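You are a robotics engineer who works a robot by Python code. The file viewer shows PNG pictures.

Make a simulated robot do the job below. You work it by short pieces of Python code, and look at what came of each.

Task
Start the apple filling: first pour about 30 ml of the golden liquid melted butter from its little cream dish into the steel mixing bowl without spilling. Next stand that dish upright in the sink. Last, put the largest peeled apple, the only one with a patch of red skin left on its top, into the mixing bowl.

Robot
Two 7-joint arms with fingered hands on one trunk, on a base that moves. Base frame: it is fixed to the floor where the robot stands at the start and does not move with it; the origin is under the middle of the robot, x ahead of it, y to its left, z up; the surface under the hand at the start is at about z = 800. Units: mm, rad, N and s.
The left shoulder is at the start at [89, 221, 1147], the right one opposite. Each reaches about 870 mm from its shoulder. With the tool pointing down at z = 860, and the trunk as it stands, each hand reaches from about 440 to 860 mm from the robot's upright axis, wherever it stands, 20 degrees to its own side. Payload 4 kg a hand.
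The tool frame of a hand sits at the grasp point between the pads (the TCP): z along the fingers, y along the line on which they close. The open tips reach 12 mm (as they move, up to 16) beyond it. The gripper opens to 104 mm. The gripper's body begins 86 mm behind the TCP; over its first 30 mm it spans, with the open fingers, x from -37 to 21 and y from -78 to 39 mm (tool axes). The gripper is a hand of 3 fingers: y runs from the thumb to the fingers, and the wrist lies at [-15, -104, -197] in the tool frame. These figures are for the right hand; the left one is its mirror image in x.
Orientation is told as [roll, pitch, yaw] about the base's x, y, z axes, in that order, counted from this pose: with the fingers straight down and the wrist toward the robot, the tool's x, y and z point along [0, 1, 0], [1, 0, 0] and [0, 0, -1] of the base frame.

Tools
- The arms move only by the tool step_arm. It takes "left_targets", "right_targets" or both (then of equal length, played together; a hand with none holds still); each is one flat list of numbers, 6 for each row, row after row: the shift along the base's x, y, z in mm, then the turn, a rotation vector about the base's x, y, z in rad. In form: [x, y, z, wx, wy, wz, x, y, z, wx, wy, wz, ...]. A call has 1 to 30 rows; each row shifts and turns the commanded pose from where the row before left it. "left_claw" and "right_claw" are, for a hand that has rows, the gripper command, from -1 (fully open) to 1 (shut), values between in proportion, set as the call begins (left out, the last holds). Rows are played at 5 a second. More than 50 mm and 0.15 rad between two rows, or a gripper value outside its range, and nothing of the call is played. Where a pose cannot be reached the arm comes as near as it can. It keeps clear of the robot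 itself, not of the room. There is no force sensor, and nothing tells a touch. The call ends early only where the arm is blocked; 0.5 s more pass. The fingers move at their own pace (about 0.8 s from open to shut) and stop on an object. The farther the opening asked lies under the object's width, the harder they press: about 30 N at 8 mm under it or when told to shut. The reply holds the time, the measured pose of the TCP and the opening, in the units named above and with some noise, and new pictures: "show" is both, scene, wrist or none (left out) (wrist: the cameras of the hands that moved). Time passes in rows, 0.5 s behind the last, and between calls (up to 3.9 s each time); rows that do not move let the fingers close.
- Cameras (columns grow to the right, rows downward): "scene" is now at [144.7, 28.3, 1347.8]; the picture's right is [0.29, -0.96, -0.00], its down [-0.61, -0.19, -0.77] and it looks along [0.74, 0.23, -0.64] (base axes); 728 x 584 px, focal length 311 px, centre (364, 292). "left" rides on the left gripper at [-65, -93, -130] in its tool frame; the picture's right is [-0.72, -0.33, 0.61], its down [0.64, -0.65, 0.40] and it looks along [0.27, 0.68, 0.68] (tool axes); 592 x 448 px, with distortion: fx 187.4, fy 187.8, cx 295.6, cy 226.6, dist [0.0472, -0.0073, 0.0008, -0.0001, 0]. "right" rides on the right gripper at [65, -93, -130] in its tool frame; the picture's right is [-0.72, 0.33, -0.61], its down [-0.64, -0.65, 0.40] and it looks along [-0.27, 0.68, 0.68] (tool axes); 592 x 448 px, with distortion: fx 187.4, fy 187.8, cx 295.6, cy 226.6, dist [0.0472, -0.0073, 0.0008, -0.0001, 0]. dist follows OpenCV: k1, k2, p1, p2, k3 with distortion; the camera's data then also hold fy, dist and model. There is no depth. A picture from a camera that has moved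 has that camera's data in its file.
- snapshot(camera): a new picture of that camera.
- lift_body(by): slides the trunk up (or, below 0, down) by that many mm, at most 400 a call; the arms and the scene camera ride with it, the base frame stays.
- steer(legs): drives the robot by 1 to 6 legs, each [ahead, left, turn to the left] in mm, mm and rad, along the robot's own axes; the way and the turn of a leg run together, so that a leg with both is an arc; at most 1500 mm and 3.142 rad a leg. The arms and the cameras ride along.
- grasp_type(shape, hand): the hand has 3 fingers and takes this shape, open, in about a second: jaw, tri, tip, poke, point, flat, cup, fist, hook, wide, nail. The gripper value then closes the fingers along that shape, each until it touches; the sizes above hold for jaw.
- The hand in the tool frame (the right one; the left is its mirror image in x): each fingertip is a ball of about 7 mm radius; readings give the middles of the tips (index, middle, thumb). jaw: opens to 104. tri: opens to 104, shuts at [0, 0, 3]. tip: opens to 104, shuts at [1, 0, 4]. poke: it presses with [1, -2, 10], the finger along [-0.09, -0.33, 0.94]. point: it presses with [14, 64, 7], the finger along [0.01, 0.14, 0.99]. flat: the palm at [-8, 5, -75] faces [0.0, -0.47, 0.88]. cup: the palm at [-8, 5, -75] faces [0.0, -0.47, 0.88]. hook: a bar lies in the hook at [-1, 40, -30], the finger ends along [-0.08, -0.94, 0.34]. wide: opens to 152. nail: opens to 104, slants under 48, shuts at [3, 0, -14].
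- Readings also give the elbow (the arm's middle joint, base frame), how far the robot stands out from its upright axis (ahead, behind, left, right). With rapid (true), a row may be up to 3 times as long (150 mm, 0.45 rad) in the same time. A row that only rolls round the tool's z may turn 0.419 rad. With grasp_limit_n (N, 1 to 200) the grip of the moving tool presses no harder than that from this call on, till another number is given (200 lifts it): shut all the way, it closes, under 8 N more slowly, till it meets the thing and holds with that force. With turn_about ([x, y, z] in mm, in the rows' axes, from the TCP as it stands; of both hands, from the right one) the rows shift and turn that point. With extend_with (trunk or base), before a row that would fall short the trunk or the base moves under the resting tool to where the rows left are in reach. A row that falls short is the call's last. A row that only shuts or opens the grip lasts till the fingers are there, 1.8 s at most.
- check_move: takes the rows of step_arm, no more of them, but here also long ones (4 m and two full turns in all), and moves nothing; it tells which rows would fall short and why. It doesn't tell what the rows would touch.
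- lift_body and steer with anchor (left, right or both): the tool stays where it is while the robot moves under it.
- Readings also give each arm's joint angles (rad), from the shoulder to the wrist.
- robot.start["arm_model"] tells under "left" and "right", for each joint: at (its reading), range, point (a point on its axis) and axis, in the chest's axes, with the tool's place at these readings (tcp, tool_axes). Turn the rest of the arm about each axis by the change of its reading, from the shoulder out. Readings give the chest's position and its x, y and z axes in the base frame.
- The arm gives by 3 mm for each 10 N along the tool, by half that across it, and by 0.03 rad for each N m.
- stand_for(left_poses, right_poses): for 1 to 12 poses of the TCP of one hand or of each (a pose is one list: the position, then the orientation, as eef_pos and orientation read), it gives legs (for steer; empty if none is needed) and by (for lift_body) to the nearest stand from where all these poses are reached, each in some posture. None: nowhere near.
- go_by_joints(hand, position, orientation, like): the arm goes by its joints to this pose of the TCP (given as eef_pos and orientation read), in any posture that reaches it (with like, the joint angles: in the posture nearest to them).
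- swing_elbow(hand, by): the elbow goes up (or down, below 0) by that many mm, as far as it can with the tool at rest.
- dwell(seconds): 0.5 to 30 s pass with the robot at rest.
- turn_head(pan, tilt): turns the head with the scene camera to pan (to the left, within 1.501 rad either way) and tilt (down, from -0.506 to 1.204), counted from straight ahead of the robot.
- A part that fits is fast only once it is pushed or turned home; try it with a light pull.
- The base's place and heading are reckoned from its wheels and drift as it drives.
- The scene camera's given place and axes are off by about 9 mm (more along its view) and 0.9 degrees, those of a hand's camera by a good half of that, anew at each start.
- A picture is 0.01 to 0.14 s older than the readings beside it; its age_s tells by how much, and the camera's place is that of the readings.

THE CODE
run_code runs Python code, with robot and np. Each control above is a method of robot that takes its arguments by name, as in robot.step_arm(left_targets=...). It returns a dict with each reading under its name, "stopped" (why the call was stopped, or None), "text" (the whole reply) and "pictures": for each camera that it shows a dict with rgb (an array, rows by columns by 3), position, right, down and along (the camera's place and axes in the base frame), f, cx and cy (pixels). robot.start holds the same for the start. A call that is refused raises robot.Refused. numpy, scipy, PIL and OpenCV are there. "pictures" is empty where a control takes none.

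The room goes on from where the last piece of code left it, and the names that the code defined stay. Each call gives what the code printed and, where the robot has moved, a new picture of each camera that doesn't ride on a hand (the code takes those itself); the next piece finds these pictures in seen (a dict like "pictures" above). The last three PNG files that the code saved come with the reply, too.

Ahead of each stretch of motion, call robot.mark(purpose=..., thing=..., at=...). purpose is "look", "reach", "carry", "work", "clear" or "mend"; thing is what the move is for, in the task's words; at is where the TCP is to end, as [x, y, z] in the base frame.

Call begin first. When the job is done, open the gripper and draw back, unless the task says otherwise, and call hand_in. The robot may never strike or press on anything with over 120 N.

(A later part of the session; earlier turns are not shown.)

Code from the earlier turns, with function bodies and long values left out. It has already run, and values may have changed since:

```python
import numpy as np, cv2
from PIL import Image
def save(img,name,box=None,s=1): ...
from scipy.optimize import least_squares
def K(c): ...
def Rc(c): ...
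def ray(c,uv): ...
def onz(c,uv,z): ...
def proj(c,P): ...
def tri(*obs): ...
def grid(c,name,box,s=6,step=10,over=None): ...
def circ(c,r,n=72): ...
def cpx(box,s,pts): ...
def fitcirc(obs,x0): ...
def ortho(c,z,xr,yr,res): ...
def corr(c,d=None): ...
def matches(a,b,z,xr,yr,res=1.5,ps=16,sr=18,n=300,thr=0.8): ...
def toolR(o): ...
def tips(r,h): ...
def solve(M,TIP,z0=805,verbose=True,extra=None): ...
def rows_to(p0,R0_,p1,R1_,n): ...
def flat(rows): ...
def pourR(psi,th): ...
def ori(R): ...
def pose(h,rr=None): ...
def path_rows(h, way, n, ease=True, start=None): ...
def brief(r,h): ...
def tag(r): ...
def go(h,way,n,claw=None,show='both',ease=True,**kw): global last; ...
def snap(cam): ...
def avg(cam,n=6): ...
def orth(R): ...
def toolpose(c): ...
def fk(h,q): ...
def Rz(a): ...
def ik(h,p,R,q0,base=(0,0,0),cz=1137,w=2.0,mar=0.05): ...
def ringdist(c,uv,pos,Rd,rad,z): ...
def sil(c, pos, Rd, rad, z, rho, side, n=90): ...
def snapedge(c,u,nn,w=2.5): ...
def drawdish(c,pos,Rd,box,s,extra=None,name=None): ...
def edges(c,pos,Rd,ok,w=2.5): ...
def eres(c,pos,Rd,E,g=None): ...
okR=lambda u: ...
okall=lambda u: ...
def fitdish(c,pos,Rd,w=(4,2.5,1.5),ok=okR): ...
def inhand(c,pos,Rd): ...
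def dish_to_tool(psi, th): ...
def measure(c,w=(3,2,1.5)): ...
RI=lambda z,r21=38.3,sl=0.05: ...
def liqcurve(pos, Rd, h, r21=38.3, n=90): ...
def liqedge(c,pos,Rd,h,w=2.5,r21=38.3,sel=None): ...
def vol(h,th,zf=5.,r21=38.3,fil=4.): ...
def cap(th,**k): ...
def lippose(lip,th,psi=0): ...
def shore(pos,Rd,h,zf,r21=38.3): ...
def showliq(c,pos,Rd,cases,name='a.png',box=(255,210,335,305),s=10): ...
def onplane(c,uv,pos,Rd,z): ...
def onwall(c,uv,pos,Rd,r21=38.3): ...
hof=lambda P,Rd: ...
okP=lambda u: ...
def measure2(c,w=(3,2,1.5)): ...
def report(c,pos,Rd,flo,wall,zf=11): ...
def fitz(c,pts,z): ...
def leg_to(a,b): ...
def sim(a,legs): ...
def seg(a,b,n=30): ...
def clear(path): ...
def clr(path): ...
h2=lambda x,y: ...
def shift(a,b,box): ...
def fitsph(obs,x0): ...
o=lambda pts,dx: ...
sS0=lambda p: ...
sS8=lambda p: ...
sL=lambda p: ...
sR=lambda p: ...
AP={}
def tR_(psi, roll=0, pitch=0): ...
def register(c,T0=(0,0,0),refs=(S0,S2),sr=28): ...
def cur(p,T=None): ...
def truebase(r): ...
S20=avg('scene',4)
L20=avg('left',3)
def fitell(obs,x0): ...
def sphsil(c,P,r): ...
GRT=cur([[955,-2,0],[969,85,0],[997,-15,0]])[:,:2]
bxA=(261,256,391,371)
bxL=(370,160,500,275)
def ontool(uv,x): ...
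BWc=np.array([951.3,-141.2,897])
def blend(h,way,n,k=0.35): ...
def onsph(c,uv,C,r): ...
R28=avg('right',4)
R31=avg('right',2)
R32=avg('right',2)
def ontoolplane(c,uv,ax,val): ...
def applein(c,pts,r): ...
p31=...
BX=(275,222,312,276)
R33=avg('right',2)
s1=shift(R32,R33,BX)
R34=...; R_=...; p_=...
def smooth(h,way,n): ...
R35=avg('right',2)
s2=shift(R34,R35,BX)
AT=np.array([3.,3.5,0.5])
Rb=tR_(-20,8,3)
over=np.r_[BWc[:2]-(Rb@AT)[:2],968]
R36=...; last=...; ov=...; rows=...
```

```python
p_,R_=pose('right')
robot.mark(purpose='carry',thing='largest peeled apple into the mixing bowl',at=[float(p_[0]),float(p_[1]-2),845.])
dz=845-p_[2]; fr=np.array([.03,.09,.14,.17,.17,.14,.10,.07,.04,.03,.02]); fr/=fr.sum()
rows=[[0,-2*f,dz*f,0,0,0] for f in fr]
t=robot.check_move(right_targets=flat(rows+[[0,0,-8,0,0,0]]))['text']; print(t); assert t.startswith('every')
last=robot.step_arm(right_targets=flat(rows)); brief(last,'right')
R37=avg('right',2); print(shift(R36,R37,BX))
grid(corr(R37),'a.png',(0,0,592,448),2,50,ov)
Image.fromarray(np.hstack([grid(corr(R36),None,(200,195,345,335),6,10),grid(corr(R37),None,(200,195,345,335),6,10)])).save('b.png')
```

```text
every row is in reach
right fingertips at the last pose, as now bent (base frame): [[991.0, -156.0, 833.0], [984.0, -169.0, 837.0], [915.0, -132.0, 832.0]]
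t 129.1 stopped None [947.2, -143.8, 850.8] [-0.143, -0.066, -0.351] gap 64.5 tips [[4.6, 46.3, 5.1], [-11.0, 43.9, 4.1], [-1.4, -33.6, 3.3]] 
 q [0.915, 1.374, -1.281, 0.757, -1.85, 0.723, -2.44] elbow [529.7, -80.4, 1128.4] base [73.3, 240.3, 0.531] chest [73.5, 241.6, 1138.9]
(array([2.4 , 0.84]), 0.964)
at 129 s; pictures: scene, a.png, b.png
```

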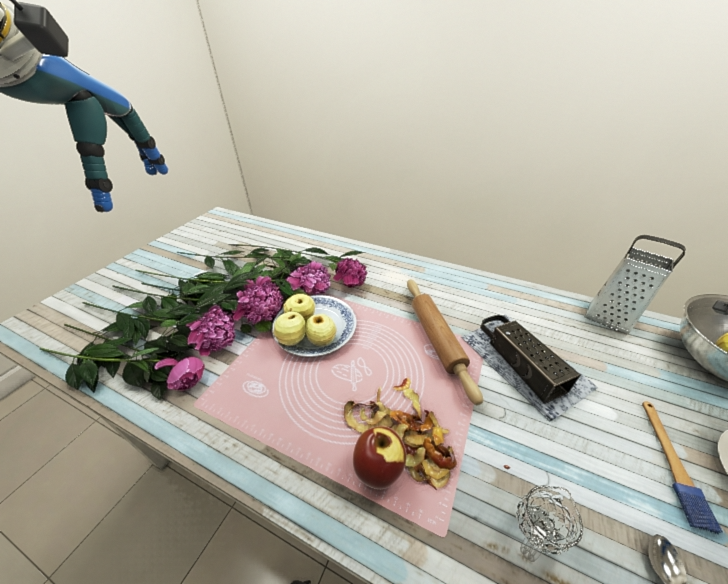

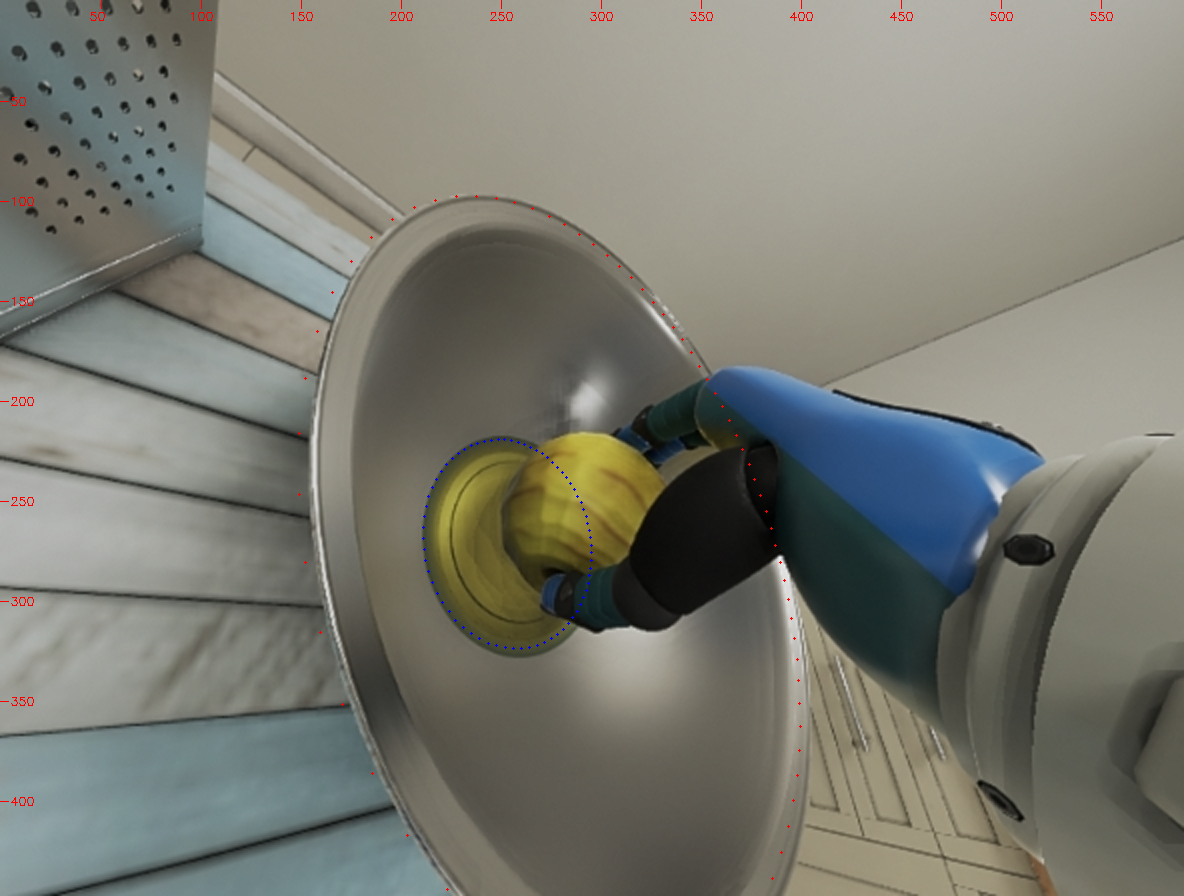

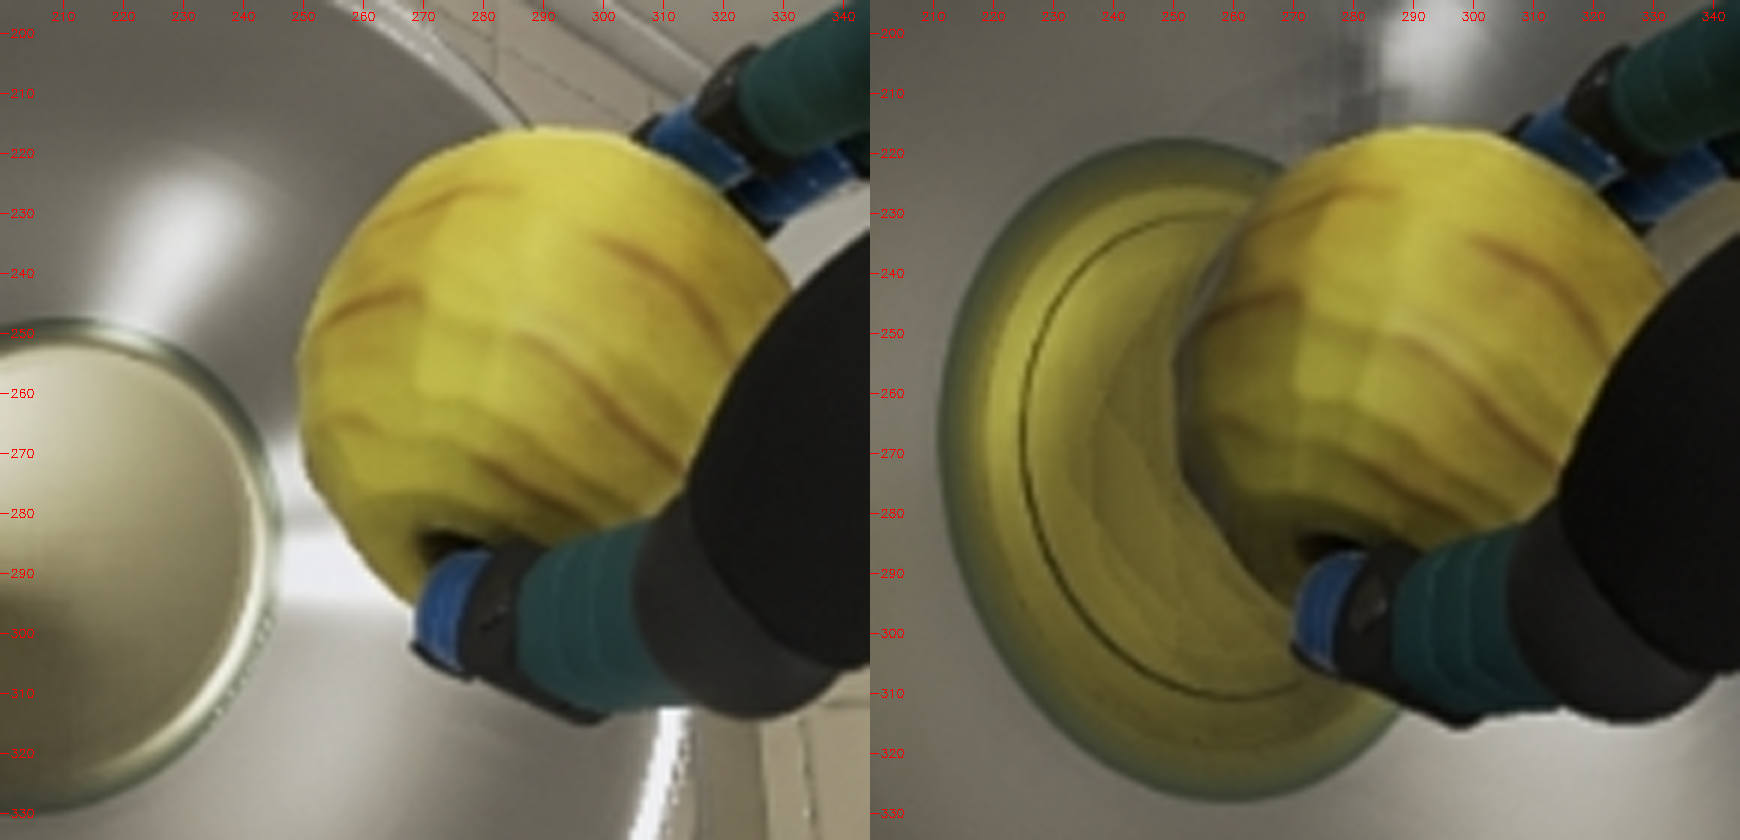

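```python
robot.mark(purpose='clear',thing='apple in the mixing bowl',at=[760.,-110.,1060.])
last=robot.step_arm(right_targets=[0,0,5.,0,0,0]+[0.]*24,right_claw=-1); brief(last,'right')
R38=avg('right',2)
grid(corr(R38),'a.png',(140,80,420,400),3,50,ov);
```

```text
t 130.3 stopped None [946.8, -143.5, 850.0] [-0.142, -0.058, -0.35] gap 97.1 tips [[6.4, 58.1, 2.6], [-11.1, 58.8, 3.8], [-0.3, -60.0, 0.8]] 
 q [0.916, 1.377, -1.281, 0.763, -1.847, 0.73, -2.443] elbow [529.2, -84.1, 1129.0] base [73.3, 240.2, 0.531] chest [76.3, 239.7, 1138.6]
at 131 s; pictures: scene, a.png
```

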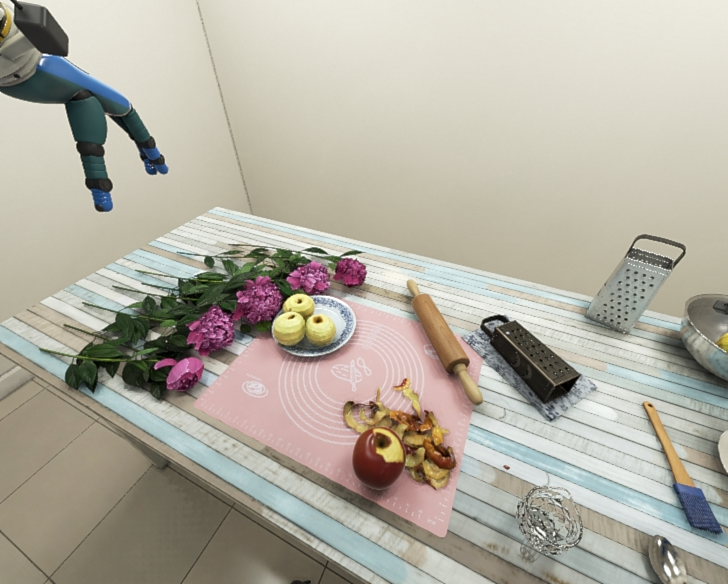

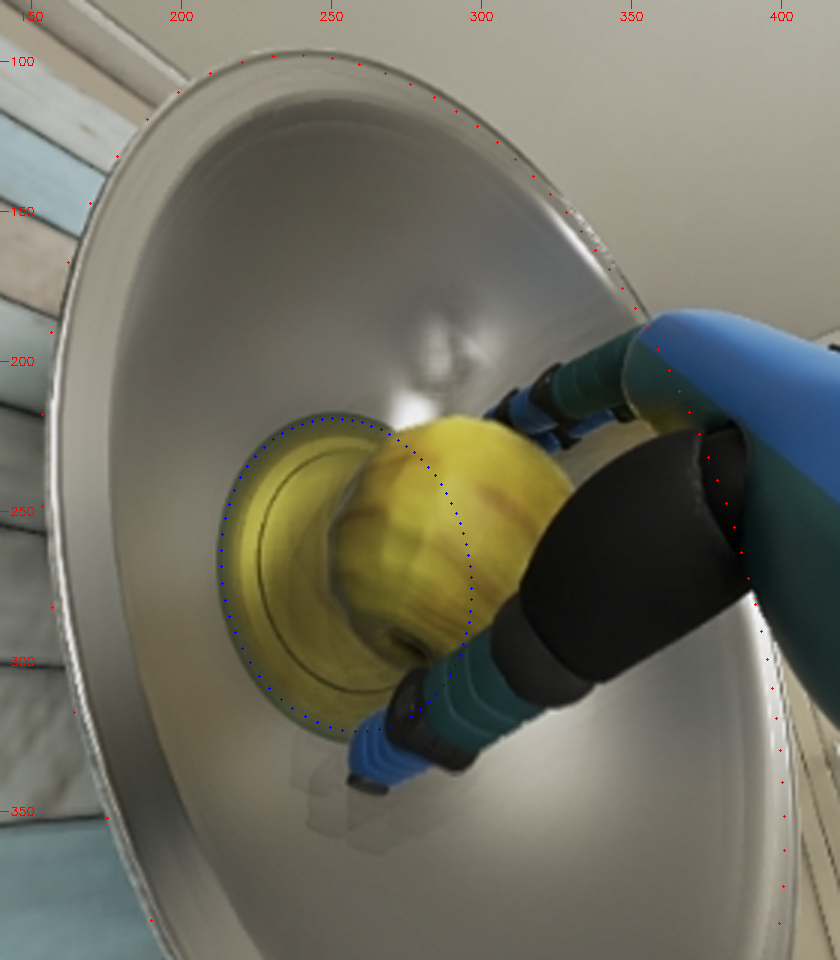

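```python
p_,R_=pose('right')
way=[(p_+[0,2,70],R_),(p_+[-25,3,140],R_),([740,-130,1070],tR_(-15,0,0))]
rows=path_rows('right',way,11); print(np.round(np.cumsum(rows,0)[:,:3]+p_)); assert np.linalg.norm(np.array(rows)[:,:3],axis=1).max()<50
last=robot.step_arm(right_targets=flat(rows)); brief(last,'right')
S39=avg('scene',3); L39=avg('left',3)
robot.mark(purpose='look',thing='mixing bowl and table',at=[float(v) for v in last['right_eef_pos']])
last=robot.turn_head(pan=-0.5,tilt=0.8)
S40=avg('scene',3); R40=avg('right',3)
grid(corr(R40),'a.png',(0,0,592,448),2,50)
cS=corr(S39); cL=corr(L39)
ov2=[(cur(circ(AP[k][0][:3],AP[k][0][3])),(255,0,0)) for k in 'ABC']
Image.fromarray(np.hstack([grid(corr(S20),None,bxA,7,10),grid(cS,None,bxA,7,10)])).save('b.png')
Image.fromarray(np.hstack([grid(corr(L20),None,bxL,7,10),grid(cL,None,bxL,7,10)])).save('c.png')
```

```text
[[ 947. -143.  865.]
 [ 947. -142.  888.]
 [ 947. -142.  920.]
 [ 938. -141.  959.]
 [ 919. -140.  993.]
 [ 893. -139. 1019.]
 [ 860. -137. 1041.]
 [ 823. -135. 1057.]
 [ 788. -133. 1066.]
 [ 759. -131. 1069.]
 [ 740. -130. 1070.]]
t 135.9 stopped None [739.9, -130.1, 1070.8] [0.001, 0.001, -0.258] gap 97.7 tips [[5.1, 53.5, 4.4], [-11.1, 58.8, 3.8], [-0.2, -58.2, 2.6]] 
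 q [1.148, 2.295, -1.293, 1.803, -1.541, 0.956, -2.423] elbow [318.7, -190.7, 1284.2] base [73.3, 240.2, 0.531] chest [76.2, 240.7, 1133.3]
at 139 s; pictures: scene, a.png, b.png, c.png
```

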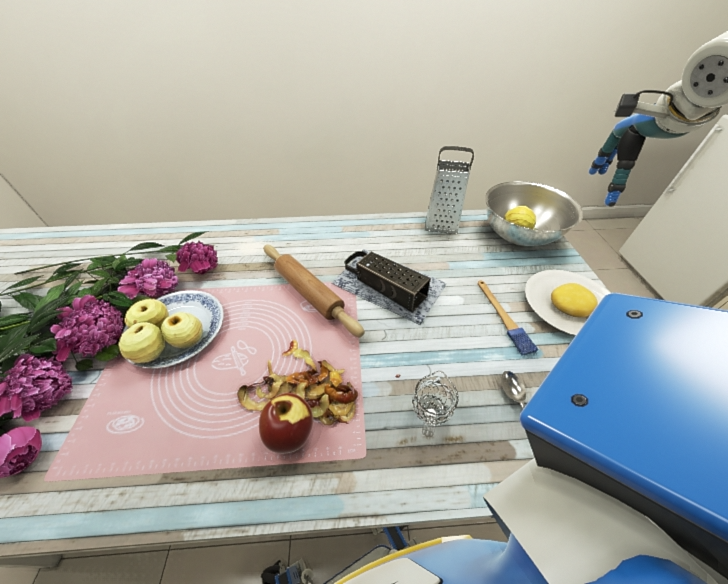

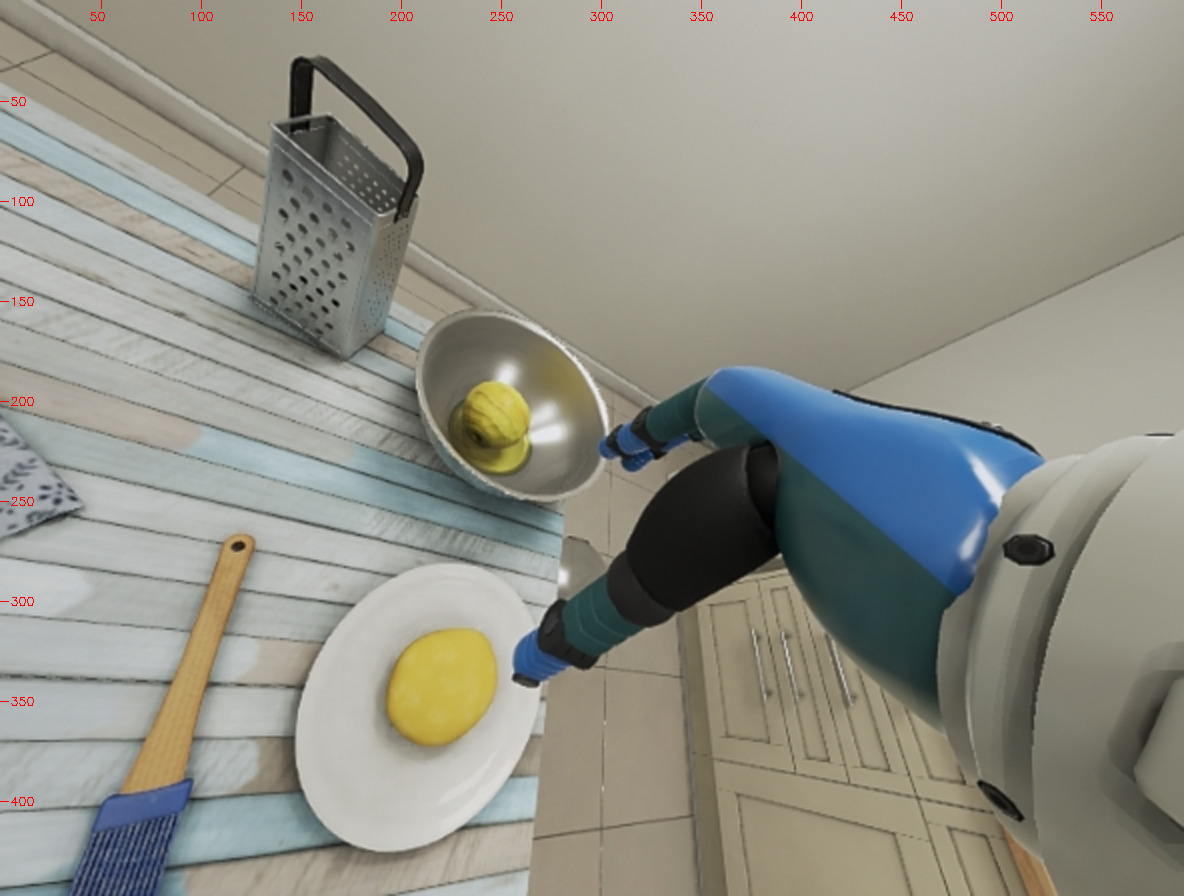

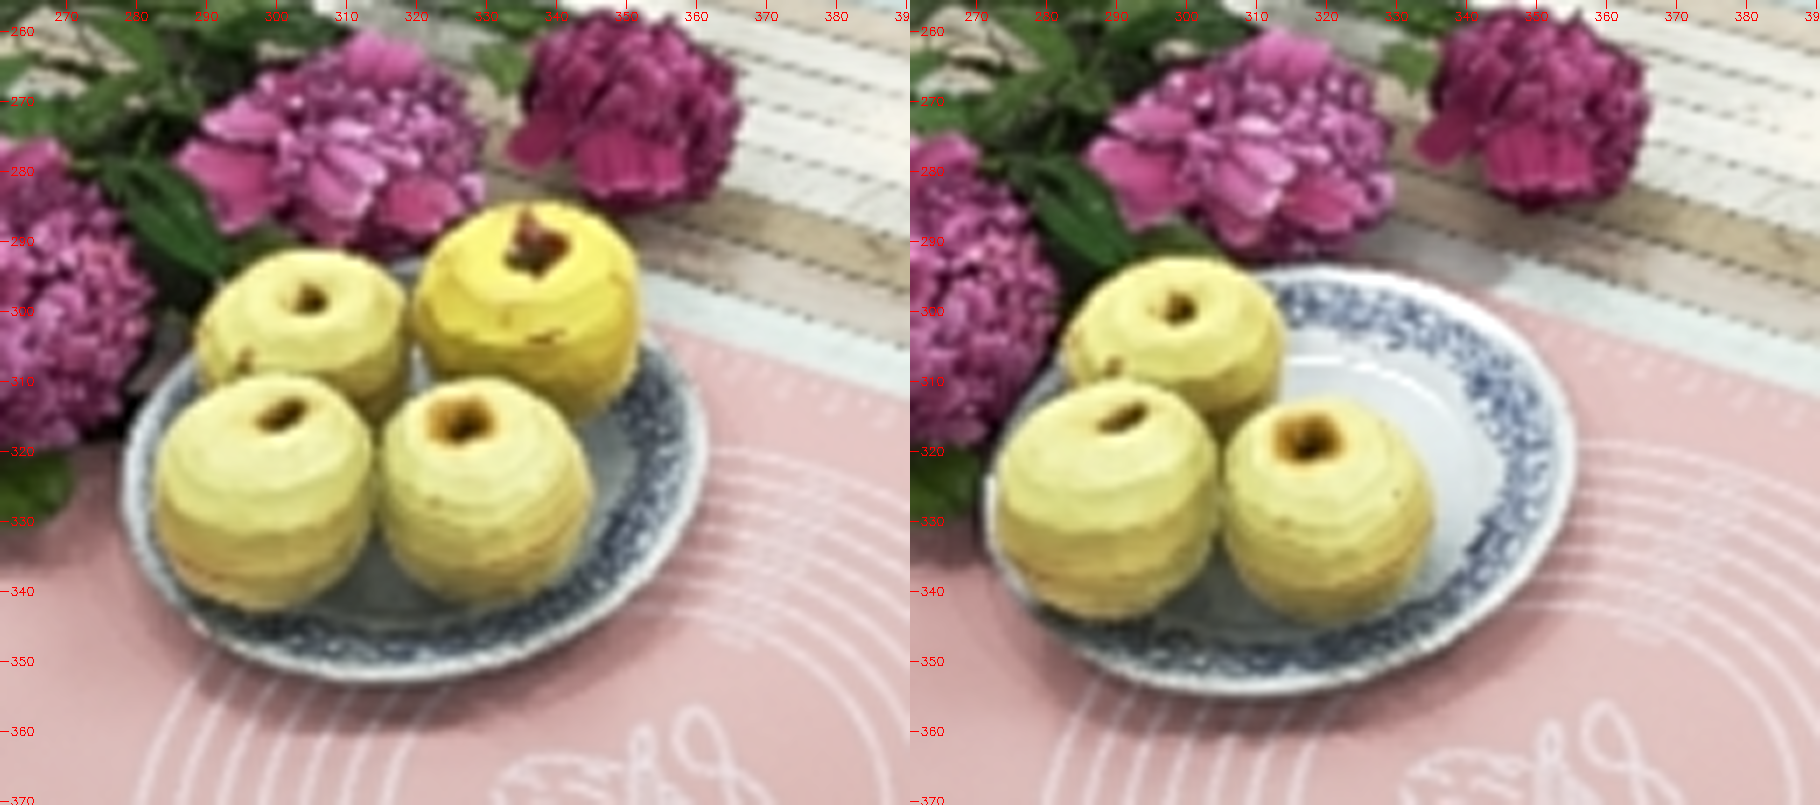

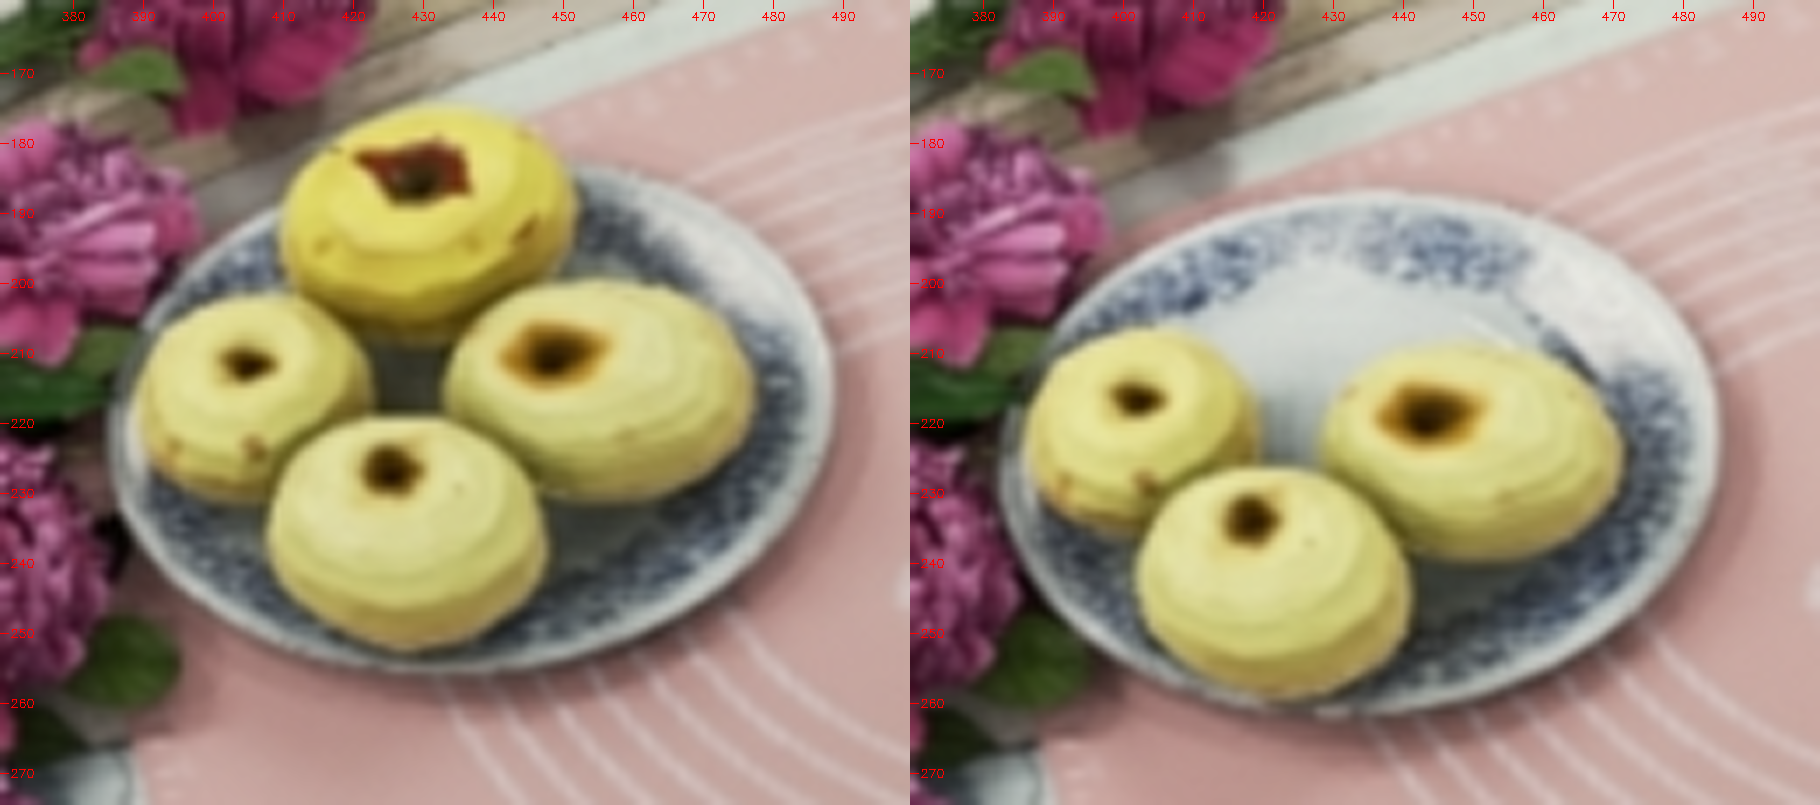

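```python
a=snap('right'); last=robot.dwell(seconds=2); b=snap('right')
print('apple moved px',shift(a,b,(230,188,268,228)))
cS20,cL20=corr(S20),corr(L20)
for nm,s0,s1,l0,l1 in [('A',(308,298),(1178,308),(246,365),(1137,399)),('B',(462,424),(1308,440),(553,357),(1428,415)),('C',(283,414),(1124,416),(391,470),(1251,520))]:
    P0=tri((cS20,cpx(bxA,7,[s0])[0]),(cL20,cpx(bxL,7,[l0])[0]))[0]; P1=tri((cS,cpx(bxA,7,[(s1[0]-910,s1[1])])[0]),(cL,cpx(bxL,7,[(l1[0]-910,l1[1])])[0]))[0]
    print(nm,np.linalg.norm(P1-P0).round(1))
Image.fromarray(np.hstack([grid(a,None,(195,145,315,260),7,20),grid(b,None,(195,145,315,260),7,20)])).save('a.png')
```

```text
apple moved px (array([0.01, 0.  ]), 1.0)
A 12.4
B 19.5
C 20.2
at 143 s; pictures: scene, a.png
```

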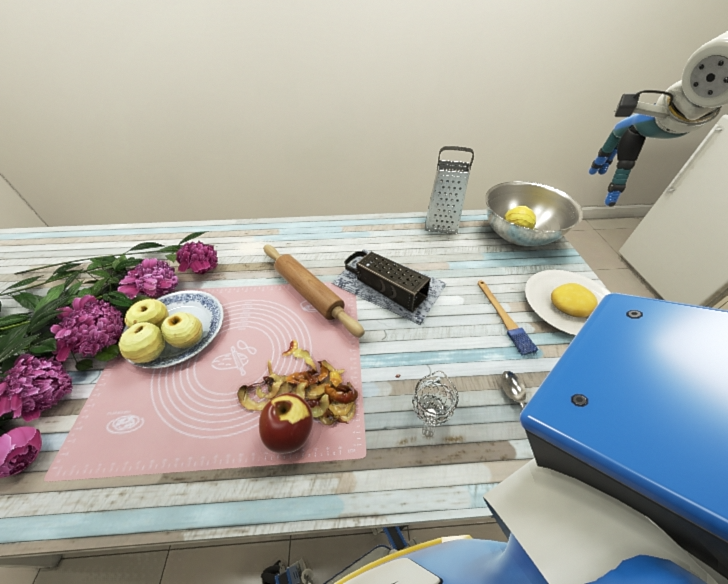

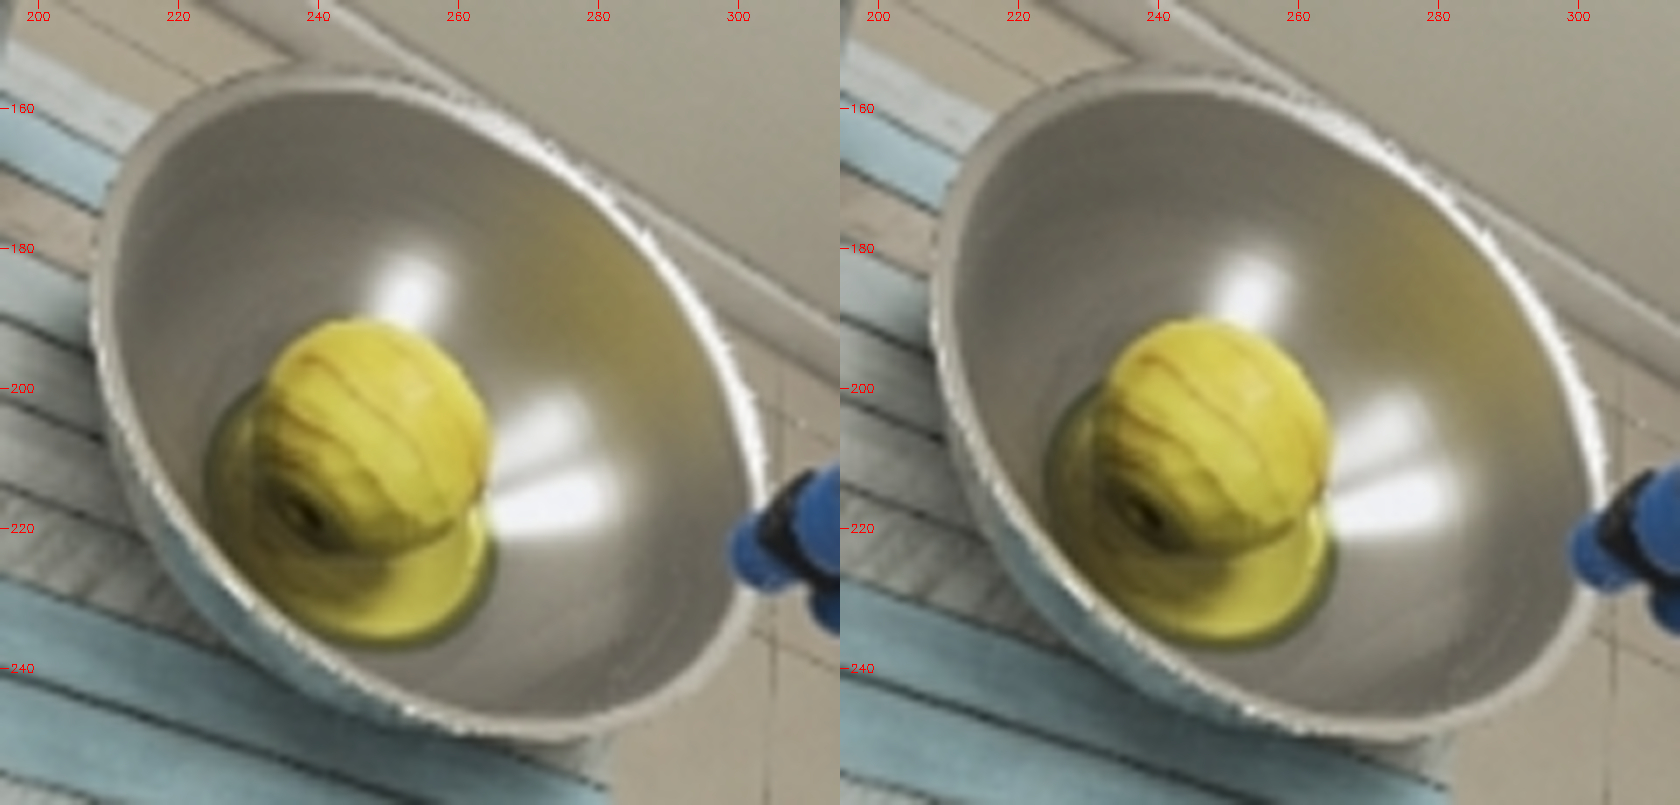

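Request:
hand_in()

```text
Handed in.
```

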